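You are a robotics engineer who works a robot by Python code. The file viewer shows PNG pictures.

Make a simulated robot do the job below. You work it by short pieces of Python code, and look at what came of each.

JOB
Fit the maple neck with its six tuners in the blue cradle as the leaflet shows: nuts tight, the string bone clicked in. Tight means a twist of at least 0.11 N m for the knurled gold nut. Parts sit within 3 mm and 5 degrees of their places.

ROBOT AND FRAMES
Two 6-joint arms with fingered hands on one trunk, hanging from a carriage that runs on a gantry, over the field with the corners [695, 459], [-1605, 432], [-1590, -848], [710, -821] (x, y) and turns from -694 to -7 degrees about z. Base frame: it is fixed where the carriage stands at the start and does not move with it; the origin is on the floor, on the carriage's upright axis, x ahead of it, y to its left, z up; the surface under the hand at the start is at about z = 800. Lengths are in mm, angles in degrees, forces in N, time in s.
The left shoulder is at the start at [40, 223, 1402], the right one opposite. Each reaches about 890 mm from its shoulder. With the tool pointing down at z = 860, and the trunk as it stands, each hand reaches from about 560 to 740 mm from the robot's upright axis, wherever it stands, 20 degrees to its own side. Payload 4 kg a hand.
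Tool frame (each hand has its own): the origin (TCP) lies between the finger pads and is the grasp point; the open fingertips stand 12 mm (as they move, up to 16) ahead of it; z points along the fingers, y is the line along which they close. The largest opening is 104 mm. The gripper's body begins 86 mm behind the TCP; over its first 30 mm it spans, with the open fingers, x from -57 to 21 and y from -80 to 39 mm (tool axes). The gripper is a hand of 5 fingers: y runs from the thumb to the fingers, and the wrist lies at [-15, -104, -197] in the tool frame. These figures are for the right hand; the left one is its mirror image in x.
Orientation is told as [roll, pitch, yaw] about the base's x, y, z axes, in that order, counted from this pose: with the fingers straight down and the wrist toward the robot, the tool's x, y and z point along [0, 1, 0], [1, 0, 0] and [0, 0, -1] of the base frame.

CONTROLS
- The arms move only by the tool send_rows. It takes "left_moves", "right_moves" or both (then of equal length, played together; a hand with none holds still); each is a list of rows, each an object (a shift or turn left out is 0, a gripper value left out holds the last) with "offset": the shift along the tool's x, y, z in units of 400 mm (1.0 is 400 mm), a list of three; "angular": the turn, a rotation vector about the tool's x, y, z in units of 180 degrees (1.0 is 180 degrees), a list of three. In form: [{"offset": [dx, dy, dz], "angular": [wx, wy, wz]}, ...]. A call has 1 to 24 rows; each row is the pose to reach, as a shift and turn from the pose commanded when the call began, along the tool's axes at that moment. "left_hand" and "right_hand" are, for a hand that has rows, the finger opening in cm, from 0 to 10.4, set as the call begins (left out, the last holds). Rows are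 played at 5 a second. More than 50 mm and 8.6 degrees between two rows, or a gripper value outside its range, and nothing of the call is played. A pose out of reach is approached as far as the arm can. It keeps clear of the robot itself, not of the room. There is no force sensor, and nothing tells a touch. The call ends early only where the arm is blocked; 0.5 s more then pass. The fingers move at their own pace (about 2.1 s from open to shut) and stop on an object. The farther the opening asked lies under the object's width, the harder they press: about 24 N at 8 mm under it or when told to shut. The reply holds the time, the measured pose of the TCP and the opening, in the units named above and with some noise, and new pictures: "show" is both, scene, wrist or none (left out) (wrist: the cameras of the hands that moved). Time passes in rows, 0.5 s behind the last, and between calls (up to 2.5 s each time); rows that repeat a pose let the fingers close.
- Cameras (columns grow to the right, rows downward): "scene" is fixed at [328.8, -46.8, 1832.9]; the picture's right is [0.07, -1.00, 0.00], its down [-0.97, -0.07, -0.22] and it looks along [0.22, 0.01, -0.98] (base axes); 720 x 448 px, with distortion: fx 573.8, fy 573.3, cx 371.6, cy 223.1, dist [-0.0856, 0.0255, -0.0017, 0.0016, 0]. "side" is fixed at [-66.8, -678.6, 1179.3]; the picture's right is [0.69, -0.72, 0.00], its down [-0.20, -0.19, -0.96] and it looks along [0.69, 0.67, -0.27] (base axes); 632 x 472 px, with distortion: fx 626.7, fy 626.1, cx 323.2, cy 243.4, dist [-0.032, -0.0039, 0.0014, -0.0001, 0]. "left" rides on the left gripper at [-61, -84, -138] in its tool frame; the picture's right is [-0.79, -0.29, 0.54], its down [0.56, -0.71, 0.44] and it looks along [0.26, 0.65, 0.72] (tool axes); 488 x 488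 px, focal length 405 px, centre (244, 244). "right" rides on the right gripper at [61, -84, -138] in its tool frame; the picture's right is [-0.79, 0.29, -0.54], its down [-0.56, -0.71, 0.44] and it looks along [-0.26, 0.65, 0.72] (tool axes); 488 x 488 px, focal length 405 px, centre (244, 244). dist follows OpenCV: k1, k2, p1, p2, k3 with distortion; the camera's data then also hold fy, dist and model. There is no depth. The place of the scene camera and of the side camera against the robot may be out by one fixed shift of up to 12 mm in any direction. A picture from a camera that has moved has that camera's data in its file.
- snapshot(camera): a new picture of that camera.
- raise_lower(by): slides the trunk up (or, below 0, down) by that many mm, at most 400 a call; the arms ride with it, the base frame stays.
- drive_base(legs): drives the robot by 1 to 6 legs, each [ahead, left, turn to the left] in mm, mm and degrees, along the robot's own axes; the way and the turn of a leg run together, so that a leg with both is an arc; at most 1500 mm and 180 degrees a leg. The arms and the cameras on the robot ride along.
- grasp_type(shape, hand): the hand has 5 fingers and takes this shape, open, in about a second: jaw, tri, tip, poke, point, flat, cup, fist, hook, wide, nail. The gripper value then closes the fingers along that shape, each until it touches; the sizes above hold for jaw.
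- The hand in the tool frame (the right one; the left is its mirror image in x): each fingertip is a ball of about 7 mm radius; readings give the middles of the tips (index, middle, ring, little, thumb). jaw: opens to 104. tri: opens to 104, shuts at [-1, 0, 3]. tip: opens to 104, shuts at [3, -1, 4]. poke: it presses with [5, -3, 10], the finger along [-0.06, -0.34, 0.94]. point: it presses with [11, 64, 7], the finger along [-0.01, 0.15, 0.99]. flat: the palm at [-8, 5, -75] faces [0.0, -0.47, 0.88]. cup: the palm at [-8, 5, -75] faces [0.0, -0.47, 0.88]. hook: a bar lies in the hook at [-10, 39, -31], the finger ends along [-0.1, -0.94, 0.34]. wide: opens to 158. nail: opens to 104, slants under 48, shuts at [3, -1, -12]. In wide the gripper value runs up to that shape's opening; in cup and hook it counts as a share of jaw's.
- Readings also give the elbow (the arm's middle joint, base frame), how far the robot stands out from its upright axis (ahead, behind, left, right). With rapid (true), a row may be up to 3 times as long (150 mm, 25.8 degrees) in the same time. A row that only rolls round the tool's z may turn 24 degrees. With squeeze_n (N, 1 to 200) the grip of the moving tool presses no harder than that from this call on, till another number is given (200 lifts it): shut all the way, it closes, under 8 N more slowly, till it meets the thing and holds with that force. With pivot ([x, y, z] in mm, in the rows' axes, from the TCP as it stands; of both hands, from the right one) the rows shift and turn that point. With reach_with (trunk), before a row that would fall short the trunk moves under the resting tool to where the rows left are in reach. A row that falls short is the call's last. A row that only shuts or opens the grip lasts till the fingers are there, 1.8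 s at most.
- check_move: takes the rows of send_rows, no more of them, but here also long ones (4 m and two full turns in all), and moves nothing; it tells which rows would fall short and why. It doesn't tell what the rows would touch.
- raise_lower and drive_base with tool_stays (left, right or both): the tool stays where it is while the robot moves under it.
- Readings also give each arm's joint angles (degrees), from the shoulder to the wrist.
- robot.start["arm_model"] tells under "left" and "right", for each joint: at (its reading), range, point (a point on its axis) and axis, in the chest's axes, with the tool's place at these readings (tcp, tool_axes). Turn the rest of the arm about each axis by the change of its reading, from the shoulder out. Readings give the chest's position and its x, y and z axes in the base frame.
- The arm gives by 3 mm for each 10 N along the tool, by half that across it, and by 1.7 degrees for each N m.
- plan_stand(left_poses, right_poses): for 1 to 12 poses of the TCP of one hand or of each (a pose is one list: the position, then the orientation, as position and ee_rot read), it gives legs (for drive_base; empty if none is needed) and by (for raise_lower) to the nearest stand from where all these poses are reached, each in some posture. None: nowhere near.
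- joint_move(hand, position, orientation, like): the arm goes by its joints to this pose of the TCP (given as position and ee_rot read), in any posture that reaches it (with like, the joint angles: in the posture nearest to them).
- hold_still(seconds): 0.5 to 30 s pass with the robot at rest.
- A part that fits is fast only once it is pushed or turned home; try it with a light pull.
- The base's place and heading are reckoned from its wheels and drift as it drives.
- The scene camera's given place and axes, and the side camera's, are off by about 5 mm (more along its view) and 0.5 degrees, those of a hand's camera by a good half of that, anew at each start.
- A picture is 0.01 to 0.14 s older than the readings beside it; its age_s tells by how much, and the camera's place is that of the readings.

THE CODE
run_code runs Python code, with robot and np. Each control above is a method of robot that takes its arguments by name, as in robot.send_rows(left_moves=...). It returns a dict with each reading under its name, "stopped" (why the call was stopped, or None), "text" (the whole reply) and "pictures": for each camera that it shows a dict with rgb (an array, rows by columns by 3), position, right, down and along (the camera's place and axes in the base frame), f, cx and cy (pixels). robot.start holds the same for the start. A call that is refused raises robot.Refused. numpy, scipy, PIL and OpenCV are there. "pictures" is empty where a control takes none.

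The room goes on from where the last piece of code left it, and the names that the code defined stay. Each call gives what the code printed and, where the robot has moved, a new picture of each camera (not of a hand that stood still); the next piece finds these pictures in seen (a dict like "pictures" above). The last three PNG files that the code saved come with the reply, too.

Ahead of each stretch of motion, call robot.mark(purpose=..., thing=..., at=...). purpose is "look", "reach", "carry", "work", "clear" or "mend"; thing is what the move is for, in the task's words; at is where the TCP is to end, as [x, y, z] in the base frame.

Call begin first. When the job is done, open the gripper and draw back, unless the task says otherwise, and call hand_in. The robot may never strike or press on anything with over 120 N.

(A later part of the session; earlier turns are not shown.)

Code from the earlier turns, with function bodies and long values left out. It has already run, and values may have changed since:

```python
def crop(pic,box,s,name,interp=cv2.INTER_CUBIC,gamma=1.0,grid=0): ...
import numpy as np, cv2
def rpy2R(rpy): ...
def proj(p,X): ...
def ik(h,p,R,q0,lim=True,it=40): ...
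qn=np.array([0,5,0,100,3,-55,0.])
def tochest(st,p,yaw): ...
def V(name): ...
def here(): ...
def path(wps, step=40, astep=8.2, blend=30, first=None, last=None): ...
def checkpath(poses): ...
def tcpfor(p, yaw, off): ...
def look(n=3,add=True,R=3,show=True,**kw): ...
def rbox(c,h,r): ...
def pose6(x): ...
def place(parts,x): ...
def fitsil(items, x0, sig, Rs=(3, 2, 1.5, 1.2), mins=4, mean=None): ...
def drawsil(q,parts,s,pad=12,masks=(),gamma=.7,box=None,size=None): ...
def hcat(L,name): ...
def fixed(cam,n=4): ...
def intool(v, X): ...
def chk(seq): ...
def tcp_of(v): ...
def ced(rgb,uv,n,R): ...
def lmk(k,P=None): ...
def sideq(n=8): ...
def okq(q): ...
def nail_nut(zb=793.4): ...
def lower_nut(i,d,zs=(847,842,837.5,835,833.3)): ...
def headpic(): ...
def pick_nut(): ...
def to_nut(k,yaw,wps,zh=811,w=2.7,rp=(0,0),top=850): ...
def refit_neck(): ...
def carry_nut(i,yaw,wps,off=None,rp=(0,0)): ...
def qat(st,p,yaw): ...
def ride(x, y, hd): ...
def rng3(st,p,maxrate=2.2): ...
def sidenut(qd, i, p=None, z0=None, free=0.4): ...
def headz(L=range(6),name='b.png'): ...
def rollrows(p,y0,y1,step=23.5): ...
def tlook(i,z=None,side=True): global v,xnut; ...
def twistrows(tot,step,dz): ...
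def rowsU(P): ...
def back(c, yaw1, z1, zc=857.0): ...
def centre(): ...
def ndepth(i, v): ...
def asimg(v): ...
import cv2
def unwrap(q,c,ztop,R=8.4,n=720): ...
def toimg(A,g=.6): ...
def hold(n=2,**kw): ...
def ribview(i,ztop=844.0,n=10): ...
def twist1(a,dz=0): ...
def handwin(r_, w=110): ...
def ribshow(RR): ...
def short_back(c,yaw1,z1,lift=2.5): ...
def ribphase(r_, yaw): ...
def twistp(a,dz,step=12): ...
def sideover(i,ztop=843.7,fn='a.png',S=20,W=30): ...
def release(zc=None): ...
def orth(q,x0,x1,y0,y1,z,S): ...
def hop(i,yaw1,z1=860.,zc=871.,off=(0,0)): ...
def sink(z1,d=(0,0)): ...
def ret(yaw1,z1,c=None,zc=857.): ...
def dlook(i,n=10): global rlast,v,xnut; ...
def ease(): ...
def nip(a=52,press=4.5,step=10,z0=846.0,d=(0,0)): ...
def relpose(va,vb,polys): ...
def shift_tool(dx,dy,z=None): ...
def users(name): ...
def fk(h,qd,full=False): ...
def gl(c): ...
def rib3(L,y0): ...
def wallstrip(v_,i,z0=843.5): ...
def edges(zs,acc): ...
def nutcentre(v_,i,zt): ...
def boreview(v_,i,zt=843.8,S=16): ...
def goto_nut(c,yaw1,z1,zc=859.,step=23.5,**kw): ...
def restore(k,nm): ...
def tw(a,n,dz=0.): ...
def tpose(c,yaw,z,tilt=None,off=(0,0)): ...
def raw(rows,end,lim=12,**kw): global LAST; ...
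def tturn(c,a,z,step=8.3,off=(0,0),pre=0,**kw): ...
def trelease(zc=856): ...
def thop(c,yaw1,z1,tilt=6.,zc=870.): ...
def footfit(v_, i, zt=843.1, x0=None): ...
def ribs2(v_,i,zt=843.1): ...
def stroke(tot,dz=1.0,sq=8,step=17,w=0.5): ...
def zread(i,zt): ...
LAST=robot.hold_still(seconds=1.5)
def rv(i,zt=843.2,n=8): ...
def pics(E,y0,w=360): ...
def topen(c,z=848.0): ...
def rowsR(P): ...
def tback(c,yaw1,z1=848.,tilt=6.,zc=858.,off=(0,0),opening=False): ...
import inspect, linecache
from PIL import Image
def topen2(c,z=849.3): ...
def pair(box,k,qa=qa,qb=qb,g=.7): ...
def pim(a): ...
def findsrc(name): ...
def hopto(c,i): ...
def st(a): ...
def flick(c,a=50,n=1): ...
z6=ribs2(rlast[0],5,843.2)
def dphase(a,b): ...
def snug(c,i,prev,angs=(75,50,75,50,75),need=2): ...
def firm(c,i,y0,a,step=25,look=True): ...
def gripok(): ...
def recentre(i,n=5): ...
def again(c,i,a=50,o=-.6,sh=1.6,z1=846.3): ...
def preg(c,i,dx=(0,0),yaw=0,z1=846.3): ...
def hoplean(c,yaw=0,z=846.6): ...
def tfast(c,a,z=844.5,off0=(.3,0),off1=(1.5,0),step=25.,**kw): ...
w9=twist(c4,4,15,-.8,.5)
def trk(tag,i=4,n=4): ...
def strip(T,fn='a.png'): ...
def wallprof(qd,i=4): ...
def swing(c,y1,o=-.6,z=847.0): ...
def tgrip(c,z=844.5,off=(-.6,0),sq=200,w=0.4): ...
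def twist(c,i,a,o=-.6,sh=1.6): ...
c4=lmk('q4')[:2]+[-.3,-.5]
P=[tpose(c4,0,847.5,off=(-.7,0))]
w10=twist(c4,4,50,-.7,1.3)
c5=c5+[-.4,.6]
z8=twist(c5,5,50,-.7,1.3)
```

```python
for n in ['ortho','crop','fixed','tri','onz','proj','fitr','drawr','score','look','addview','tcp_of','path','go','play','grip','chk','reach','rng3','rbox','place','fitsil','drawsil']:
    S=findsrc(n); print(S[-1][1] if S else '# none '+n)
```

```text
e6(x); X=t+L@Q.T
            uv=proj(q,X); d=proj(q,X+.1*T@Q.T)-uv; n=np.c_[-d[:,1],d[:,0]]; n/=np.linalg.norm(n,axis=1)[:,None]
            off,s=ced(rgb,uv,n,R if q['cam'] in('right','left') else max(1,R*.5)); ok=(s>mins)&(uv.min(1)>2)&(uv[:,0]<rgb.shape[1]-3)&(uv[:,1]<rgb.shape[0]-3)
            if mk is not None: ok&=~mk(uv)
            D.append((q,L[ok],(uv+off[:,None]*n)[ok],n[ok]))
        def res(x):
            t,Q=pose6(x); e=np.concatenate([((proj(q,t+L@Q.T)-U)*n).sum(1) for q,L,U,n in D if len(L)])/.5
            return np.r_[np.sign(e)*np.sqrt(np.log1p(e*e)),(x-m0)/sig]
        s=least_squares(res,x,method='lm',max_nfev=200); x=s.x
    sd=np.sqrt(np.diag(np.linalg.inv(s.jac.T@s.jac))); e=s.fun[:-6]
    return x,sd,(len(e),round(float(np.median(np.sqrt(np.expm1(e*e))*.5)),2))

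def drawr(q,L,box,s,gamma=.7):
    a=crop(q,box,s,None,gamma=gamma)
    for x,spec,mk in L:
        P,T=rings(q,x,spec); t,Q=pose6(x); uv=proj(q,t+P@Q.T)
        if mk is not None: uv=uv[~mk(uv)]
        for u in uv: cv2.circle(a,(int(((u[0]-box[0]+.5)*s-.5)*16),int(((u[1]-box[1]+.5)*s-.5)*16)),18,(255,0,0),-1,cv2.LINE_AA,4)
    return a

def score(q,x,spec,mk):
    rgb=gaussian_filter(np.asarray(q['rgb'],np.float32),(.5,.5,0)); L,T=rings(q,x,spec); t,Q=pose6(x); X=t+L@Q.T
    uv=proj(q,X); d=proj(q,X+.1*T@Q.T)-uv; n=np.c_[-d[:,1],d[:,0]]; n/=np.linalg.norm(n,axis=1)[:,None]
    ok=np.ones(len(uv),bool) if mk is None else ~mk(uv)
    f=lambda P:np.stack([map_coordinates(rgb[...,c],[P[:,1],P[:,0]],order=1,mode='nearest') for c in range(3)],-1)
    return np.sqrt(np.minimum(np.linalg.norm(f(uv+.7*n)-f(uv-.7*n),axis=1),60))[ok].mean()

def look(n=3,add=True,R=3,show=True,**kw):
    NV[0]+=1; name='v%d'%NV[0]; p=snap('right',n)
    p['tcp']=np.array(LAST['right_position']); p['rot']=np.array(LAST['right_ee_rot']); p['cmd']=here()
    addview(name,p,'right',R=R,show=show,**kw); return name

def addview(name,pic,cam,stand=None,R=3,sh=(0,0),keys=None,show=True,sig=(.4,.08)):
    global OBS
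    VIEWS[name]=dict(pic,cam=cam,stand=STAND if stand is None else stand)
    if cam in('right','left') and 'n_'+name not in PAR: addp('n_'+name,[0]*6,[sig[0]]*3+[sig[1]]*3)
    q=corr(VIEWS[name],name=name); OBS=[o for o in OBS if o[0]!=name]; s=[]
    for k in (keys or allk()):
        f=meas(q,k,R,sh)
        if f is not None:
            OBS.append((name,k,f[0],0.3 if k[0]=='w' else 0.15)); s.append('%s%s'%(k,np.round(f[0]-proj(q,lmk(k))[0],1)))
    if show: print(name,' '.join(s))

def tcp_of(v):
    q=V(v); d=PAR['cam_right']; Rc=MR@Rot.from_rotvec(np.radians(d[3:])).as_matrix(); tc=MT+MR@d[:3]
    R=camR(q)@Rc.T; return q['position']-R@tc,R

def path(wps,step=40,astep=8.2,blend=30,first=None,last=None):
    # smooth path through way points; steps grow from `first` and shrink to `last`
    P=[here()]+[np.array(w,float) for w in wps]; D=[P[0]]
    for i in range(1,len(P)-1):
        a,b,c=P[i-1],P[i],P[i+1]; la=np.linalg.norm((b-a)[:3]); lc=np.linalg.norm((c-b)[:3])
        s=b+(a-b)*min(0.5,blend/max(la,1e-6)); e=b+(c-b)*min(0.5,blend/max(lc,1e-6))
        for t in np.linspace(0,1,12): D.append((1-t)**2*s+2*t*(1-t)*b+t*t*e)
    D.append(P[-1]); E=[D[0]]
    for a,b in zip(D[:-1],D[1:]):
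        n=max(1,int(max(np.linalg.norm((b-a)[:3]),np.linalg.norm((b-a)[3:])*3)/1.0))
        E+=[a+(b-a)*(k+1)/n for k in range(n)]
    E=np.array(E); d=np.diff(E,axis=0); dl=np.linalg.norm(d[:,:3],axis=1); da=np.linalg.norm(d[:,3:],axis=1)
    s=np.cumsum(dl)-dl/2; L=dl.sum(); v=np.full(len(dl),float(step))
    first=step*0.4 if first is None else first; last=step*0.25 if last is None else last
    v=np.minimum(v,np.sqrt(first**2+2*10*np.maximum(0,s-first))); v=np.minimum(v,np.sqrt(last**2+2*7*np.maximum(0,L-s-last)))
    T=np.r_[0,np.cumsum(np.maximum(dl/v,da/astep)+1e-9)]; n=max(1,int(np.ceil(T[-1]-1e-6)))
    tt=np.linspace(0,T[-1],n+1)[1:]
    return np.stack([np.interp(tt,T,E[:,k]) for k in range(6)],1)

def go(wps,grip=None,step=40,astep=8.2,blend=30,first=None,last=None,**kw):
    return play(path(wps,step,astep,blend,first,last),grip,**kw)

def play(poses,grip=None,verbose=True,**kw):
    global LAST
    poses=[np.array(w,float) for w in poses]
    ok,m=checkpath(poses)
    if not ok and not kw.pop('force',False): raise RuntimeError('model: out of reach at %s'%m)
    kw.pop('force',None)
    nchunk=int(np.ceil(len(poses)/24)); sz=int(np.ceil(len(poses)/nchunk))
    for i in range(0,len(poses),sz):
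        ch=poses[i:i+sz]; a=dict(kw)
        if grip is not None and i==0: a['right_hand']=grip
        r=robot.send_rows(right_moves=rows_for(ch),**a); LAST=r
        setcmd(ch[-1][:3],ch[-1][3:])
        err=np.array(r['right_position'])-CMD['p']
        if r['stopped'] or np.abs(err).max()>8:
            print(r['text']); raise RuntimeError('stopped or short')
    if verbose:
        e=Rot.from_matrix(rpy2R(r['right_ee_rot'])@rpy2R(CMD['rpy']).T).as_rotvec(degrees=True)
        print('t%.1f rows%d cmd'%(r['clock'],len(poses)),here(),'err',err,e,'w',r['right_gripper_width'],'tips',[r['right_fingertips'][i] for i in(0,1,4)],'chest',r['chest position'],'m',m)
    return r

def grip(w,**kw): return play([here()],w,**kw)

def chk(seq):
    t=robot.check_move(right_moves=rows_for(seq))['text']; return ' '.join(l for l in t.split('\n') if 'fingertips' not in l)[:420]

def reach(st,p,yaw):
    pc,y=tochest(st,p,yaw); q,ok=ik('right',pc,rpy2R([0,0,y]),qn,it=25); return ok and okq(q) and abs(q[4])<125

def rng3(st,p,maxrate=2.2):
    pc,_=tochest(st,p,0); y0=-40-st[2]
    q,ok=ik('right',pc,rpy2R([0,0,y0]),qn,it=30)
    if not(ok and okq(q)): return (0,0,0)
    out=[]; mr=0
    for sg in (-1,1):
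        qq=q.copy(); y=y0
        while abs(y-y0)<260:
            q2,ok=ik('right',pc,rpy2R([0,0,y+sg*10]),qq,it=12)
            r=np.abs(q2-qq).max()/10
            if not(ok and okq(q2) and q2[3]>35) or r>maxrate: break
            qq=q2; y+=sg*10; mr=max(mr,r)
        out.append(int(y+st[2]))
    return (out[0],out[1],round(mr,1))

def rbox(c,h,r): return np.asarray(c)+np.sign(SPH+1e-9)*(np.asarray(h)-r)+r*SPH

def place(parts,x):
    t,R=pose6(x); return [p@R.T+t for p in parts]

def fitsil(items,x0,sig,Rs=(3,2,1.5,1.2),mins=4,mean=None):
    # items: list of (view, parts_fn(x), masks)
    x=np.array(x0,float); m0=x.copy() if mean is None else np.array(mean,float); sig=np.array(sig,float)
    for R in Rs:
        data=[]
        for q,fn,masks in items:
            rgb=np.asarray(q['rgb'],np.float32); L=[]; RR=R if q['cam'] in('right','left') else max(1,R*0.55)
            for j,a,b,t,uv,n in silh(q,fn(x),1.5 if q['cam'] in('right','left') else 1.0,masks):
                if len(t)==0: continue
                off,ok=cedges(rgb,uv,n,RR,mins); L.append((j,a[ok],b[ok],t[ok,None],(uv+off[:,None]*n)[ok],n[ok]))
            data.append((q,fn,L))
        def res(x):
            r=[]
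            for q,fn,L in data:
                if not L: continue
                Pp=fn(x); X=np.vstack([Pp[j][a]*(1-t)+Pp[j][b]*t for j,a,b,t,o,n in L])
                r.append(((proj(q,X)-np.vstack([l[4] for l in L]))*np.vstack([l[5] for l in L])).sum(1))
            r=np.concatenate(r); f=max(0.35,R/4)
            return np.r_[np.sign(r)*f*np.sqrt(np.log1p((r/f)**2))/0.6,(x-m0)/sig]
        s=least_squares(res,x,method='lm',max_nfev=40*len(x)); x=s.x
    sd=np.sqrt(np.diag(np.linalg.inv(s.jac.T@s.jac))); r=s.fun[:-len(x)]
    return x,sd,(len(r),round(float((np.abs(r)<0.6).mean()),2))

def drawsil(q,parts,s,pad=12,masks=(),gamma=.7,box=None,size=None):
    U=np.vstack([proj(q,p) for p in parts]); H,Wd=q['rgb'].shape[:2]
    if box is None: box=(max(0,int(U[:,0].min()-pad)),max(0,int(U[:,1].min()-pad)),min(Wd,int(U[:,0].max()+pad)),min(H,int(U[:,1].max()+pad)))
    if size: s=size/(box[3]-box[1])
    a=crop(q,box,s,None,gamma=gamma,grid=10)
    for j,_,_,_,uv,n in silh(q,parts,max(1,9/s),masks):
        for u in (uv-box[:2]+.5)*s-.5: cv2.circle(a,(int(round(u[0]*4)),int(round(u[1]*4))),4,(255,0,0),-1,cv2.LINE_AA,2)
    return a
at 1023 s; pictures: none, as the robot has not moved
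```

```python
S0=np.array([595,-192,842.])
ims=[]
for n in ('v241','v239','v218','v219','v245','v204'):
    q=V(n); u=proj(q,S0)[0].astype(int); u=np.clip(u,65,488-65); ims.append(np.asarray(pim(crop(q,(u[0]-65,u[1]-65,u[0]+65,u[1]+65),4,None,gamma=.7))))
Image.fromarray(np.vstack([np.hstack(ims[:3]),np.hstack(ims[3:])])).save('a.png')
qd=sideq(12); qs=fixed('scene',12); B0=np.array([421.5,-49,805.])
u=proj(qd,S0)[0].astype(int); a=crop(qd,(u[0]-25,u[1]-18,u[0]+25,u[1]+22),11,None,gamma=.7)
u=proj(qd,B0)[0].astype(int); b=crop(qd,(u[0]-22,u[1]-20,u[0]+22,u[1]+20),11,None,gamma=.9)
u=proj(qs,B0)[0].astype(int); c=crop(qs,(u[0]-22,u[1]-20,u[0]+22,u[1]+20),11,None,gamma=.9)
hcat([a,b,c],'b.png')
```

```text
at 1023 s; pictures: a.png, b.png
```

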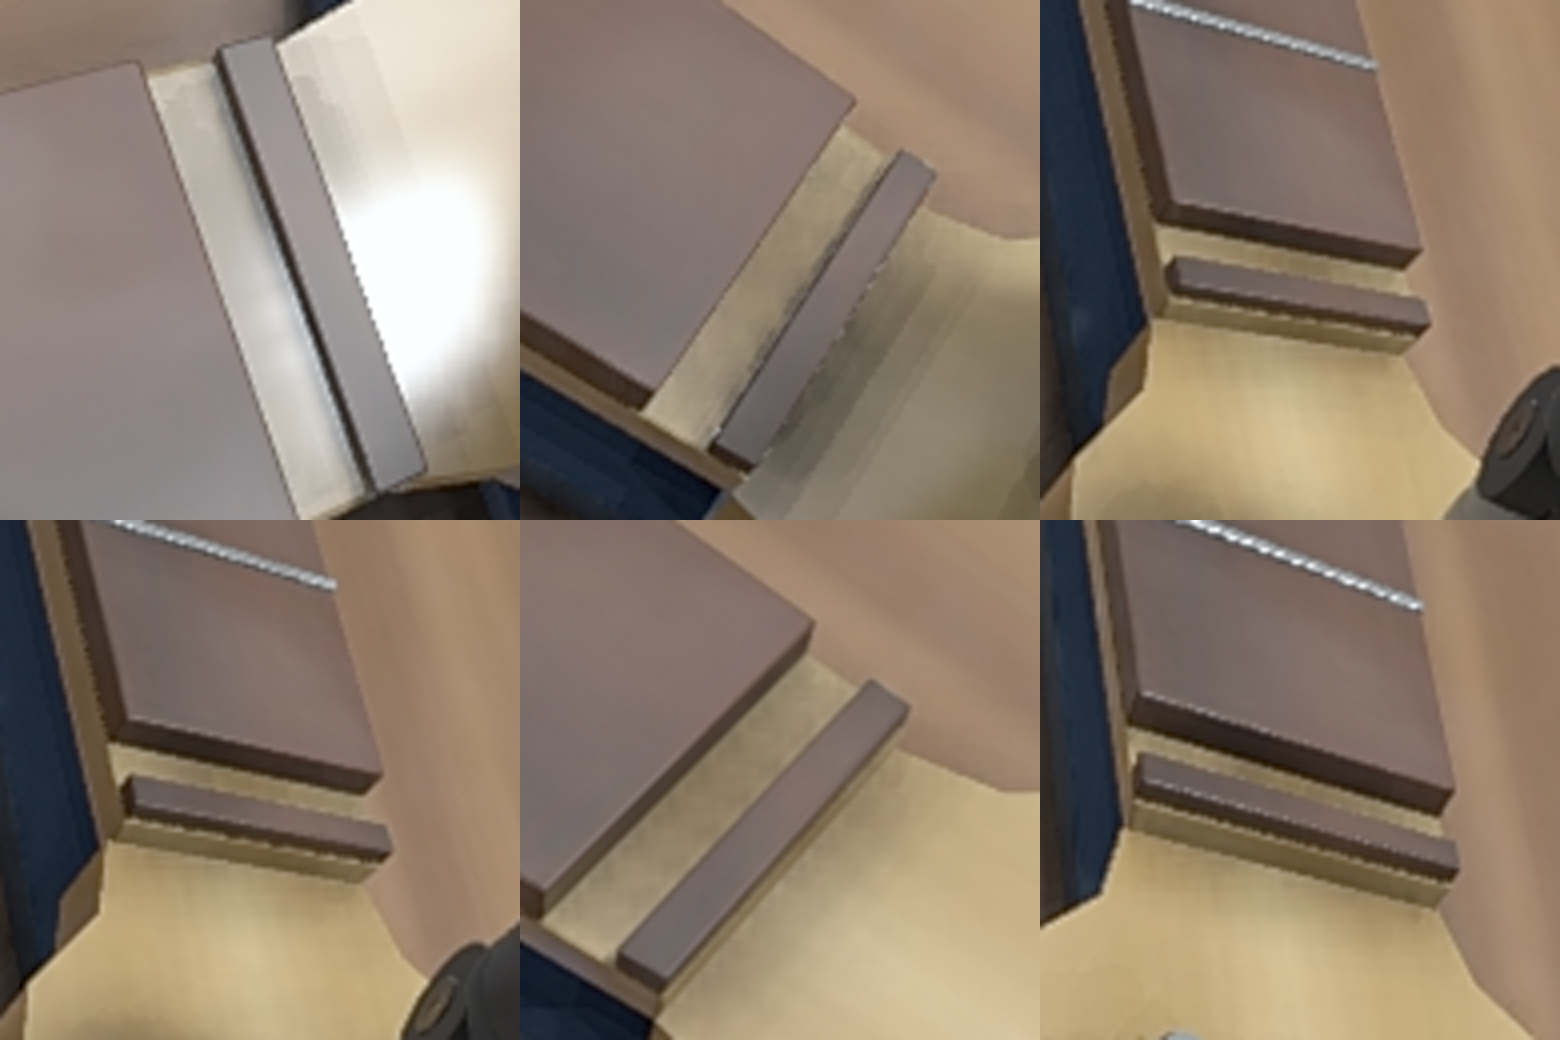

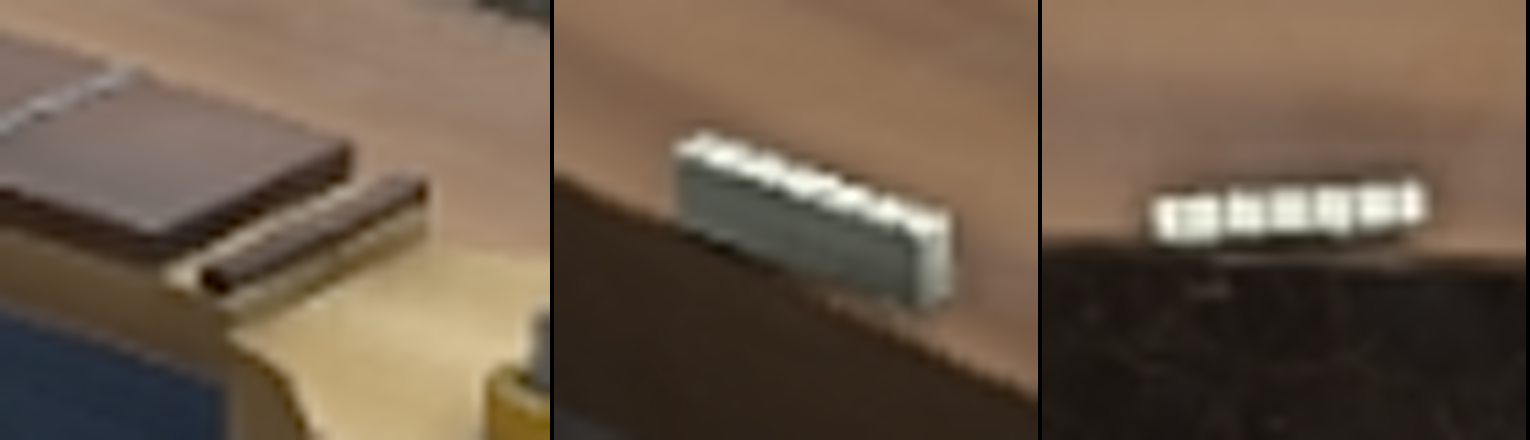

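```python
from scipy.optimize import least_squares
PK={'v241':dict(Ff=(138,62),Lfs=(218,48),Lfh=(272,36),Lns=(375,492),Lnh=(427,470)),
'v239':dict(Ff=(335,102),Fn=(132,392),Fnb=(123,412),Lfs=(383,151),Lfh=(416,174),Lns=(195,437),Lnh=(228,458)),
'v218':dict(Fn=(132,204),Ff=(380,249),Fnb=(123,224),Lns=(138,256),Lnh=(137,274),Lfs=(384,299),Lfh=(390,317)),
'v245':dict(Ff=(296,102),Fn=(23,373),Fnb=(20,398),Lfs=(353,158),Lfh=(390,184),Lns=(97,433),Lnh=(140,456)),
'v204':dict(Fn=(98,172),Ff=(413,267),Fnb=(92,204),Lns=(100,232),Lnh=(98,258),Lfs=(416,322),Lfh=(419,346))}
D={}
for n,d in PK.items():
    q=V(n); u=np.clip(proj(q,S0)[0].astype(int),65,488-65)
    for k,p in d.items(): D.setdefault(k,[]).append((q,(np.array(p)+.5)/4-.5+u-65))
for k,L in D.items():
    s=least_squares(lambda X:np.concatenate([proj(q,X)[0]-uv for q,uv in L]),S0); print(k,np.round(s.x,1),np.round(np.abs(s.fun).max(),1))
def bonef(x): return place([rbox([0,0,x[8]/2],[x[6]/2,x[7]/2,x[8]/2],.2)],x[:6])
qs=fixed('scene',12); qd=sideq(12)
xb,sd,e=fitsil([(qs,bonef,()),(qd,bonef,())],[421.5,-49,800.1,0,0,97,43,6,10],[3,3,.5,.01,.01,5,2,1,2]); print(np.round(xb,2),np.round(sd,2),e)
hcat([drawsil(q,bonef(xb),14,pad=8,gamma=.9) for q in (qs,qd)],'a.png')
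```

```text
Ff [ 615.4 -187.4  844.7] 2.4
Lfs [ 615.7 -194.8  842. ] 2.4
Lfh [ 615.3 -199.3  842.7] 2.2
Lns [ 573.2 -195.1  841.9] 3.2
Lnh [ 572.9 -199.3  842.3] 2.2
Fn [ 572.8 -188.1  844.6] 2.2
Fnb [ 573.  -188.3  839.9] 2.9
[423.93 -47.56 799.34   0.    -0.    97.17  42.25   5.69  10.44] [0.16 0.29 0.25 0.01 0.01 0.62 0.55 0.31 0.34] (122, 0.98)
at 1023 s; pictures: a.png
```

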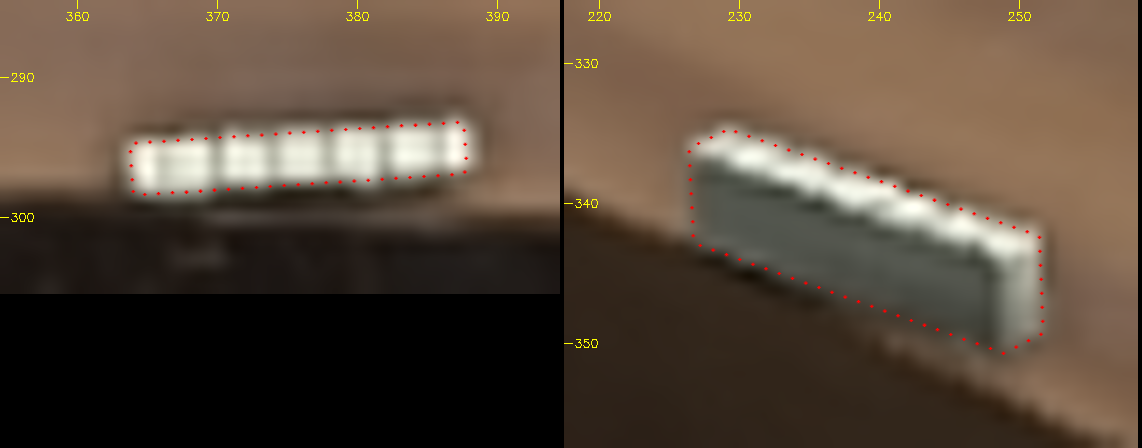

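```python
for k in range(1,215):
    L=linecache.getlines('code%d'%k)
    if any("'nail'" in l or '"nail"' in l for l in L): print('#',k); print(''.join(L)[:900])
print(findsrc('checkpath')[-1][1]); print(findsrc('rows_for')[-1][1]); print(findsrc('tipmask')[-1][1]); print(findsrc('tcpfor')[-1][1])
st=(172.3,154.6,-0.1)
for p in ([424,-48,850],[424,-48,797],[594,-191,870],[594,-191,838]):
    out=[]
    for y in range(-30,131,10):
        pc,yy=tochest(st,np.array(p,float),y); q,ok=ik('right',pc,rpy2R([0,0,yy]),qn,it=40)
        if ok and okq(q): out.append(y)
    print(p,out)
pc,yy=tochest(st,np.array([424,-48,797.]),92); print(np.round(ik('right',pc,rpy2R([0,0,yy]),qn,it=40)[0]))
```

```text
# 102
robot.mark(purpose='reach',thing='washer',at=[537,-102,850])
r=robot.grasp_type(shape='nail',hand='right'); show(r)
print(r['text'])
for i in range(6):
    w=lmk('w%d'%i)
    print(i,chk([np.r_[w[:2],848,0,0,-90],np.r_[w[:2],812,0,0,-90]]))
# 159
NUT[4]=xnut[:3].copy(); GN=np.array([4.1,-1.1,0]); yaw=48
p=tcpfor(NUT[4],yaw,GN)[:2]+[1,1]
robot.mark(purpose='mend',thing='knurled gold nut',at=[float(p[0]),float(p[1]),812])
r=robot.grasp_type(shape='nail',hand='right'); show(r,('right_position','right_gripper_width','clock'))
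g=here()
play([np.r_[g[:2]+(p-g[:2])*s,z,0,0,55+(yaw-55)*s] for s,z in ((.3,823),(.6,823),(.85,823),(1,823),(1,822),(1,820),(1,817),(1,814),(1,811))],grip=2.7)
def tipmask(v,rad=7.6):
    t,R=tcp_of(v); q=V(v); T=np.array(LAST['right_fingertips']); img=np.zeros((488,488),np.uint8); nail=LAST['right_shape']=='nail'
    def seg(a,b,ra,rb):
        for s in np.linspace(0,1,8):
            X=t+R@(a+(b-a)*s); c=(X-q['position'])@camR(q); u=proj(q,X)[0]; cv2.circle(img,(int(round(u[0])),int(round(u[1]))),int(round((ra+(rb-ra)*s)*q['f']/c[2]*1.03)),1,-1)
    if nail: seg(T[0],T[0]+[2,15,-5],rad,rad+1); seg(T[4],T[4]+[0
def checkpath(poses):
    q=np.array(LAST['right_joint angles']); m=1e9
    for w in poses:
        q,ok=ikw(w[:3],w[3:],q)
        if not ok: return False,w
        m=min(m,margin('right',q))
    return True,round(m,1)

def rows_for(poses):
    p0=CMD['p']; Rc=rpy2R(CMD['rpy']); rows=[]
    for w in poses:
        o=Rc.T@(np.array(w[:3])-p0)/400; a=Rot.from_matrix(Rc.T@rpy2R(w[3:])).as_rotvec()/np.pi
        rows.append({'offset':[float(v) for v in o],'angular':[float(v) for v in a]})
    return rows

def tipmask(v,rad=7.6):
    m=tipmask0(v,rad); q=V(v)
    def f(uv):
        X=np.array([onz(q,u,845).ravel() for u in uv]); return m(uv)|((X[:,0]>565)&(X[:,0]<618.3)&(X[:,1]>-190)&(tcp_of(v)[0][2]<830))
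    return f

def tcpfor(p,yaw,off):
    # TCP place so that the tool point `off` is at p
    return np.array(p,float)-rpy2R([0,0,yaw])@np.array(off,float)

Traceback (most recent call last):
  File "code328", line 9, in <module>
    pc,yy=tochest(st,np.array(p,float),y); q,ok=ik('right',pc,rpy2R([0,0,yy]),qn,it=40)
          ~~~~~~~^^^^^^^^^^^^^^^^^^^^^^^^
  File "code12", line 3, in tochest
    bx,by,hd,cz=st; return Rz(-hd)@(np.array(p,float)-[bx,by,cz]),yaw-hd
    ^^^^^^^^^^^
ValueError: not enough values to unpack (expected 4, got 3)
at 1023 s; pictures: none, as the robot has not moved
```

```python
print(LAST['chest position'],LAST['robot x, y, heading'])
st=(172.3,156.4,-0.1,LAST['chest position'][2])
for p in ([424,-48,850],[424,-48,797],[594,-191,870],[594,-191,838]):
    out=[]
    for y in range(-30,131,10):
        pc,yy=tochest(st,np.array(p,float),y); q,ok=ik('right',pc,rpy2R([0,0,yy]),qn,it=40)
        if ok and okq(q): out.append(y)
    print(p,out)
for y in (80,92,100):
    pc,yy=tochest(st,np.array([424,-48,797.]),y); print(y,np.round(ik('right',pc,rpy2R([0,0,yy]),qn,it=40)[0]))
W=[[572,-333,875,0,0,-42],[540,-250,885,0,0,0],[480,-130,880,0,0,55],[424,-52,850,0,0,92],[424,-52,797,0,0,92]]
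print(checkpath(path(W)), len(path(W)))
print(chk([np.array(w,float) for w in W]))
hcat([crop(V(n),(170,240,330,420),3.2,None,gamma=.6) for n in ('v49','v85','v91')],'a.png')
```

```text
[171.8, 156.6, 1387.5] [172.3, 154.6, -0.1]
[424, -48, 850] [20, 30, 40, 50, 60, 70, 80, 90, 100, 110]
[424, -48, 797] [20, 30, 40, 50, 60, 70, 80, 90, 100, 110, 120]
[594, -191, 870] [-30, -20, -10, 0, 10, 20, 30, 40, 50, 60, 70, 80, 90, 100, 110]
[594, -191, 838] [-30, -20, -10, 0, 10, 20, 30, 40, 50, 60, 70, 80, 90, 100, 110]
80 [-23.   8.   0. 113.  44. -82. -80.]
92 [-19.   8.   0. 110.  44. -91. -89.]
100 [-16.   7.   0. 109.  43. -96. -95.]
(True, np.float64(20.8)) 21
every row is in reach
at 1023 s; pictures: scene, side, a.png
```

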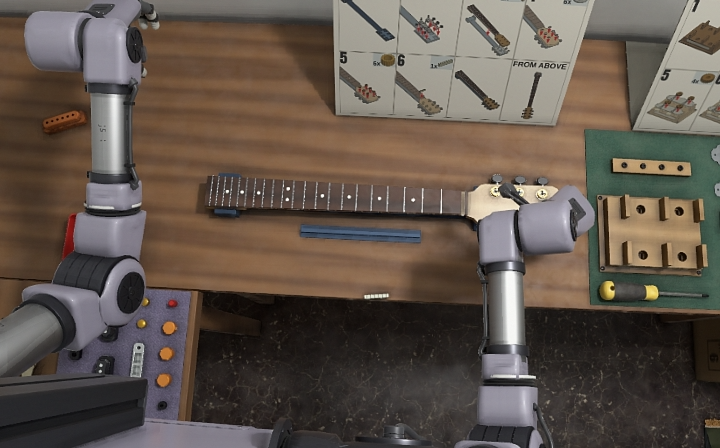

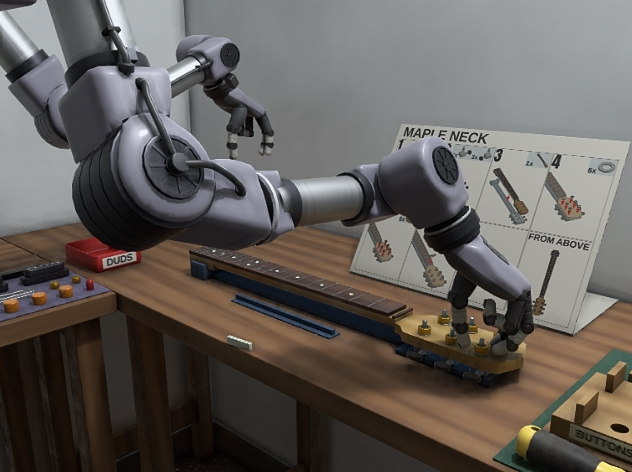

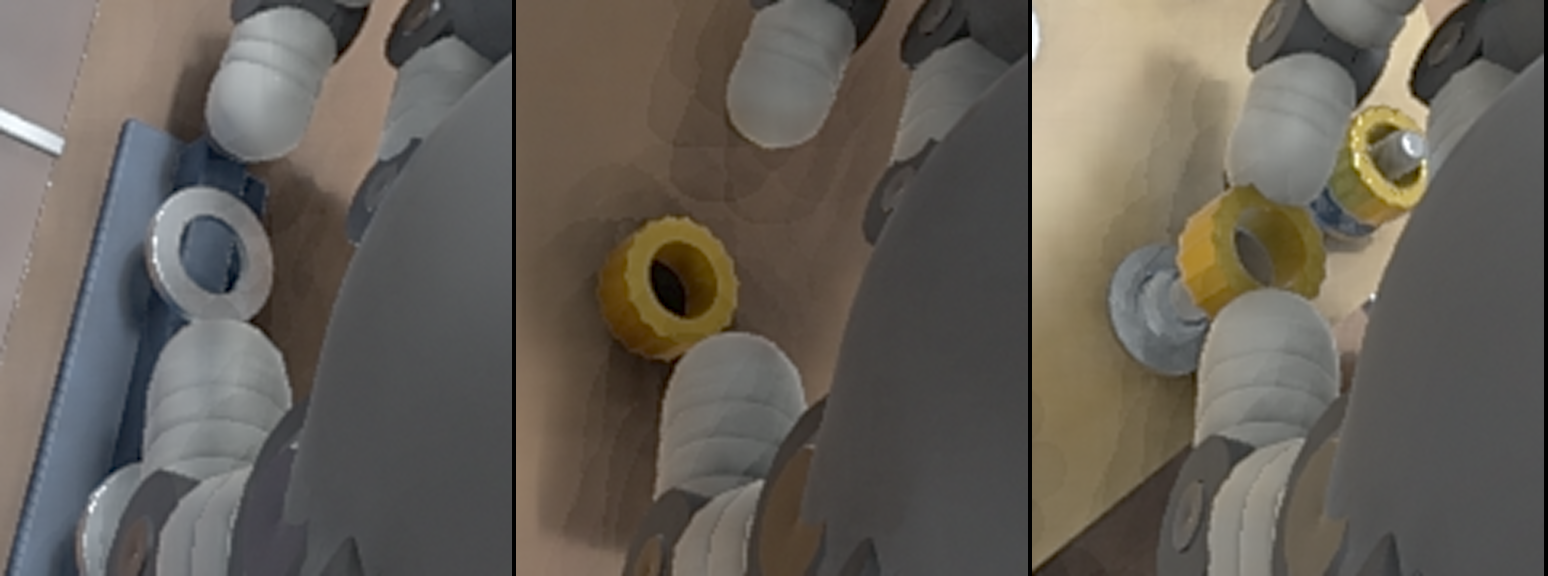

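```python
GB=np.array([4.3,-1.0,0]); yb=91.7; pb=tcpfor([423.9,-47.6,0],yb,GB)[:2]
robot.mark(purpose='reach',thing='string bone',at=[float(pb[0]),float(pb[1]),795.5])
g=here()
W=[np.r_[g[:2],862,0,3,-46],np.r_[g[:2]+[-3,6],876,0,0,-36],[535,-240,882,0,0,5],[470,-120,872,0,0,55],np.r_[pb+[2,-6],850,0,0,85],np.r_[pb,832,0,0,yb]]
P=path(W,blend=20,first=9); print(len(P)); print(np.round(P[:7],1))
raw(rowsR(P),P[-1])
r=robot.grasp_type(shape='nail',hand='right'); LAST=r; print(r['clock'],r['right_position'],r['right_fingertips'],r['right_gripper_width'])
vb=look(5,R=4,show=True,sig=(.6,.1))
```

```text
20
[[ 573.4 -333.   857.9    0.     4.   -47.2]
 [ 572.  -330.1  868.9    0.     1.5  -41.1]
 [ 567.8 -320.4  875.5    0.     0.2  -33.4]
 [ 561.4 -304.9  877.5    0.     0.   -25.6]
 [ 554.7 -288.3  878.7    0.     0.   -17.7]
 [ 547.9 -271.6  879.8    0.     0.    -9.9]
 [ 541.1 -255.   880.9    0.     0.    -2.1]]
t1027.3 yaw 92 z 832.0 err(tool) [-1.1 -1.1 -2.9] [ 0.   0.  -0.1] w 23.5 tips [[6.5, 18.1, 3.7], [-10.2, 17.7, 4.0], [-0.1, -19.3, 3.6]] tip z [825.4, 825.1, 825.5]
1028.2 [430.4, -47.4, 829.1] [[10.3, 57.0, 2.9], [-9.7, -4.1, -44.5], [-26.5, -6.5, -55.6], [-42.0, -8.4, -62.1], [0.2, -58.1, 2.3]] 93.3
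v259
at 1029 s; pictures: scene, right, side
```

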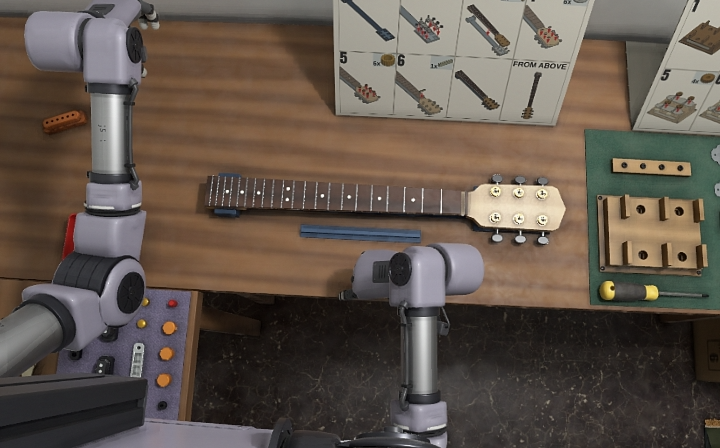

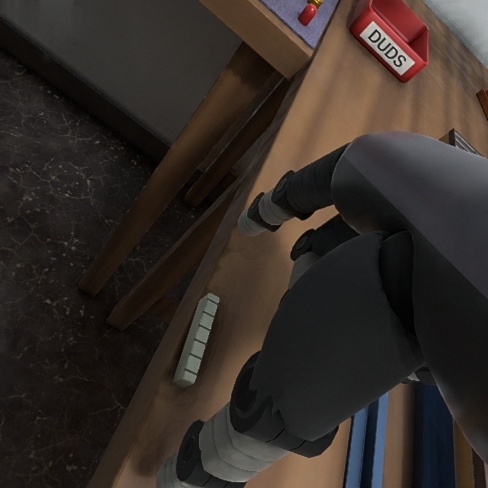

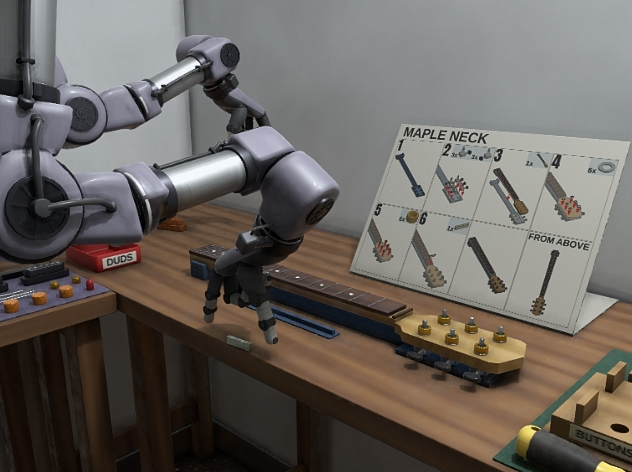

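```python
q=V(vb)
best=None
for dx in (-2,0,2):
    for dy in (-2,0,2):
        x,sd,e=fitsil([(q,bonef,())],[423.9+dx,-47.6+dy,800.1,0,0,97.2,43,6,10],[4,4,.3,.01,.01,5,1,.5,.5])
        if best is None or e[1]*e[0]>best[2][1]*best[2][0]: best=(x,sd,e)
xb1=best[0]; print(np.round(xb1,2),np.round(best[1],2),best[2]); print('in tool',intool(vb,xb1[:3]+[0,0,7]),'tcp',tcp_of(vb)[0],here())
qd=sideq(10); qs=fixed('scene',10); u=proj(qd,np.array([595,-280,840.]))[0].astype(int)
hcat([drawsil(q,bonef(xb1),6,pad=14,gamma=.6),crop(qd,(u[0]-75,u[1]-45,u[0]+65,u[1]+45),6.5,None,gamma=.7)],'a.png')
refit_neck()
```

```text
[423.03 -47.29 800.11  -0.     0.    96.71  42.82   6.01  10.5 ] [0.11 0.2  0.3  0.01 0.01 0.14 0.2  0.12 0.29] (148, 0.97)
in tool [ 5.95 -0.86 22.71] tcp [429.01 -46.31 829.8 ] [428.17 -46.47 832.     0.     0.    91.7 ]
e0 [-1.4 -1.6] e1 [-1.2 -1.5] e2 [-1.1 -1.1] e3 [-0.8 -1.5] e4 [-0.9 -1.5] e5 [-0.7 -1.3] e6 [-0.3 -1.3] e7 [-0.5 -1.5] e8 [-0.2 -1.1]
at 1036 s; pictures: a.png
```

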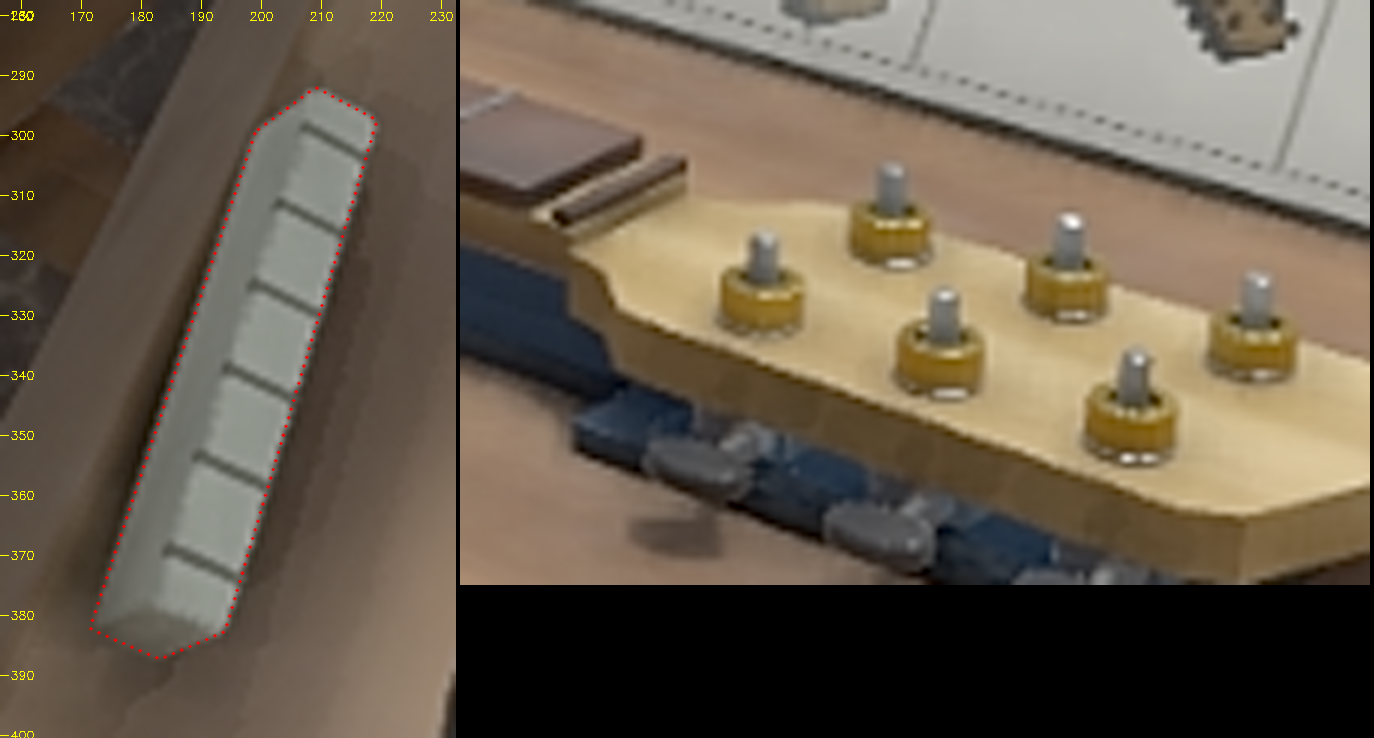

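```python
pb=tcpfor([423.0,-47.3,0],91.2,GB)[:2]+[-.5,0]; g=here()
P=[np.r_[g[:2]+(pb-g[:2])*s,z,0,0,91.7-.5*s] for s,z in ((.2,831),(.5,829),(.8,826),(1,823),(1,819.5),(1,816.5),(1,814.5),(1,813.5))]
r=raw(rowsR(P),P[-1],right_hand=4.8,squeeze_n=5); print(r['right_fingertips'])
vb2=look(4,R=4,show=False,sig=(.6,.1)); q=V(vb2); qd=sideq(4); u=proj(qd,xb1[:3]+[0,0,12])[0].astype(int)
hcat([crop(q,(150,220,310,420),3.6,None,gamma=.6),crop(qd,(u[0]-36,u[1]-30,u[0]+36,u[1]+26),12.8,None,gamma=.7)],'a.png')
```

```text
t1039.5 yaw 91 z 813.5 err(tool) [-0.3 -0.7 -0.3] [0.  0.  0.3] w 48.1 tips [[9.1, 29.5, -11.9], [-9.6, -4.1, -46.7], [1.3, -31.7, -12.9]] tip z [825.1, 859.9, 826.1]
[[9.1, 29.5, -11.9], [-9.6, -4.1, -46.7], [-25.8, -7.1, -55.9], [-42.0, -8.4, -62.1], [1.3, -31.7, -12.9]]
at 1040 s; pictures: scene, right, side, a.png
```

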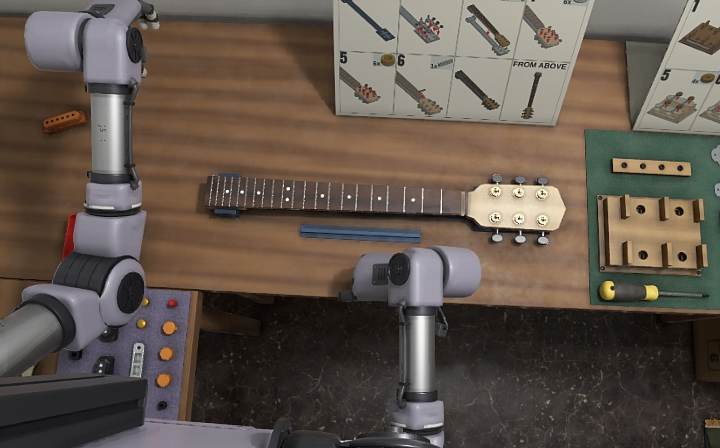

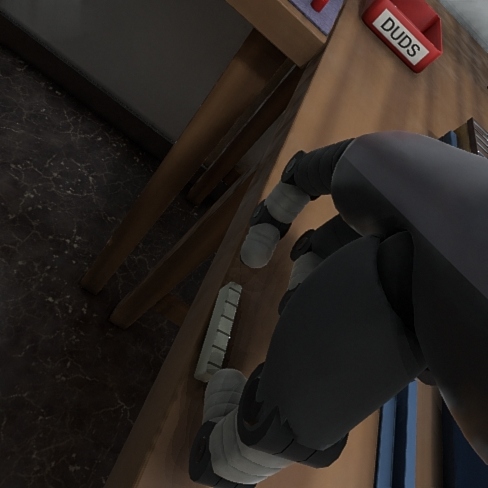

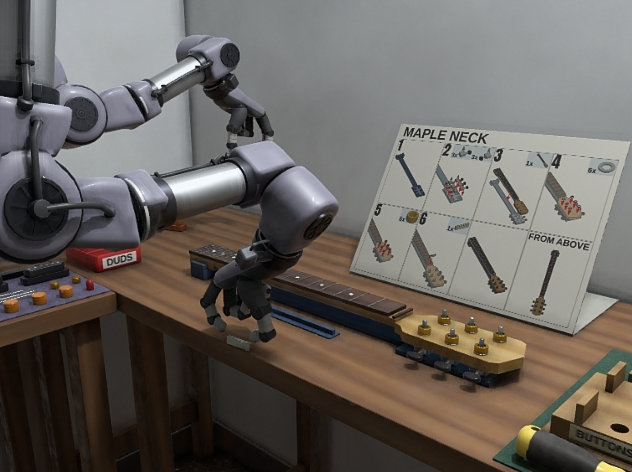

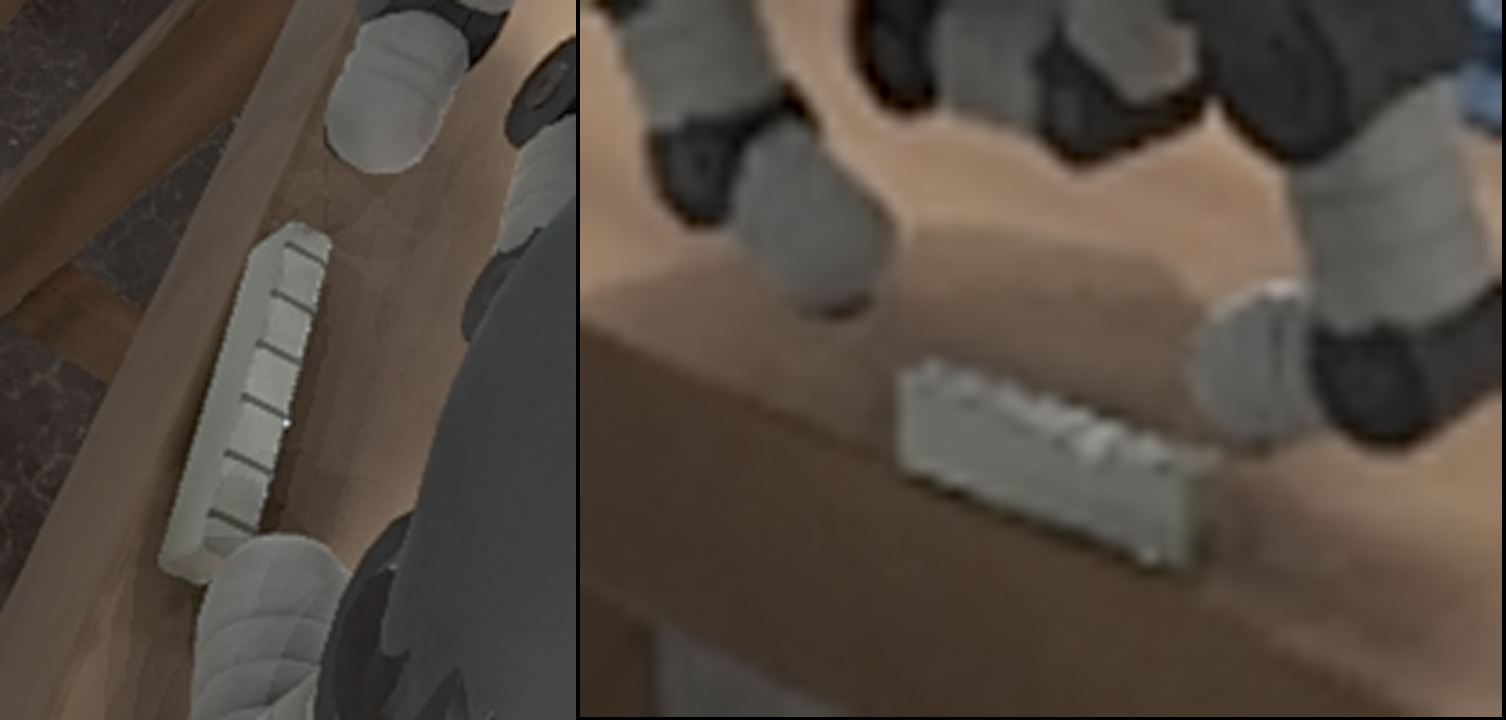

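```python
def tipfit(v,show=True):
    # the two tips' middles in the tool frame, from their outlines (height from the readings)
    t,R=tcp_of(v); q=V(v); T=np.array(LAST['right_fingertips']); rgb=np.asarray(q['rgb'],np.float32); out=[]; pts=[]
    for k,a0,a1 in ((0,10,200),(4,200,340)):
        p=T[k].copy(); rad=7.0 if k==0 else 8.0
        for Rr in (4,2.5,1.5):
            X=t+R@p; u=proj(q,X)[0]; d=np.linalg.norm(X-q['position']); th=np.radians(np.arange(a0,a1,6.)); n=np.c_[np.cos(th),np.sin(th)]
            def circ_(p_,r_):
                X_=t+R@p_; w=(X_-q['position']); w/=np.linalg.norm(w); e1=q['right']-w*(q['right']@w); e1/=np.linalg.norm(e1); e2=np.cross(w,e1)
                return proj(q,X_+r_*(np.outer(np.cos(th),e1)+np.outer(np.sin(th),e2)))
            uv=circ_(p,rad); off,s=ced(rgb,uv,n,Rr); ok=s>5; U=uv+off[:,None]*n
            s_=least_squares(lambda z:np.r_[((circ_(np.r_[z[:2],p[2]],z[2])-U)*n).sum(1)[ok],(z[2]-rad)*.5],np.r_[p[:2],rad],loss='cauchy',f_scale=.4); p[:2]=s_.x[:2]; rad=s_.x[2]
        out.append(np.r_[p,rad]); pts.append(circ_(p,rad))
    return out,np.vstack(pts)
def bonefit(v,x0,sig=(3,3,.3,.01,.01,4,.05,.05,.05),masks=()):
    q=V(v); best=None
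    for dx in (-1.5,0,1.5):
        for dy in (-1.5,0,1.5):
            x,sd,e=fitsil([(q,bonef,masks)],np.array(x0)+[dx,dy,0,0,0,0,0,0,0],sig,mean=x0)
            if best is None or e[1]*e[0]>best[2][1]*best[2][0]: best=(x,sd,e)
    return best
tp,pts=tipfit(vb2); print(np.round(tp,1))
x0=np.r_[xb1[:6],42.9,6,10.4]; xb2,sd,e=bonefit(vb2,x0); print(np.round(xb2,2),e)
t_,Q=pose6(xb2); E=[intool(vb2,t_+Q@[s*21.45,0,7]) for s in (1,-1)]; print('ends in tool',np.round(E,1), tcp_of(vb2)[0], here())
box=(170,225,300,410); a=drawsil(V(vb2),bonef(xb2),5,box=box,gamma=.6)
for u in (pts-box[:2]+.5)*5-.5: cv2.circle(a,(int(u[0]),int(u[1])),2,(0,255,0),-1)
Image.fromarray(a).save('a.png')
```

```text
[[  8.4  30.5 -11.9   7. ]
 [  0.2 -31.1 -12.9   7.8]]
[423.13 -47.27 800.17  -0.     0.    96.84  42.9    6.02  10.41] (147, 0.92)
ends in tool [[  6.5  19.8   4.2]
 [  2.4 -22.9   4.2]] [427.56 -45.63 811.39] [426.78 -46.21 813.5    0.     0.    91.2 ]
at 1040 s; pictures: a.png
```

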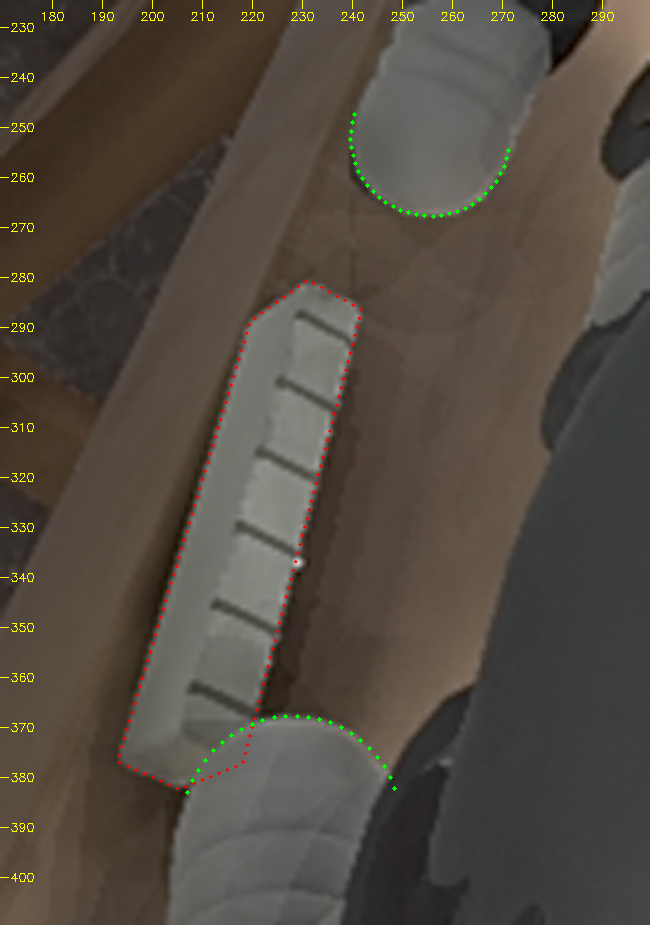

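```python
GB=np.array([4.3,0,0.]); yb=89.2; pb=tcpfor([423.1,-47.3,0],yb,GB)[:2]-[.6,.5]; g=here()
P=[np.r_[pb,810.5,0,0,yb]]+[np.r_[pb,z,0,0,yb] for z in (806,801.5,798.5,797)]
r=raw(rowsR(P),P[-1])
vb3=look(3,R=4,show=False,sig=(.6,.1)); q=V(vb3); tp,pts=tipfit(vb3); print(np.round(tp,1))
xb3,sd,e=bonefit(vb3,xb2); t_,Q=pose6(xb3); print(np.round(xb3,2),e,'ends in tool',np.round([intool(vb3,t_+Q@[s*21.45,0,7]) for s in (1,-1)],1), tcp_of(vb3)[0])
qd=sideq(4); u=proj(qd,xb1[:3]+[0,0,8])[0].astype(int)
hcat([drawsil(q,bonef(xb3),3.8,box=(170,225,300,410),gamma=.6),crop(qd,(u[0]-34,u[1]-24,u[0]+34,u[1]+24),14.6,None,gamma=.7)],'a.png')
```

```text
t1040.7 yaw 89 z 797.0 err(tool) [-0.7 -0.5 -0.7] [0.1 0.1 0. ] w 48.1 tips [[9.1, 29.5, -11.9], [-9.6, -4.1, -46.7], [1.3, -31.7, -12.9]] tip z [808.2, 843.0, 809.2]
[[  8.3  30.5 -11.9   7. ]
 [  0.3 -31.  -12.9   7.6]]
[423.17 -47.87 800.16  -0.     0.    96.67  42.89   6.04  10.42] (160, 0.93) ends in tool [[  6.8  21.  -11.9]
 [  1.2 -21.5 -11.9]] [427.15 -47.65 795.24]
at 1041 s; pictures: scene, right, side, a.png
```

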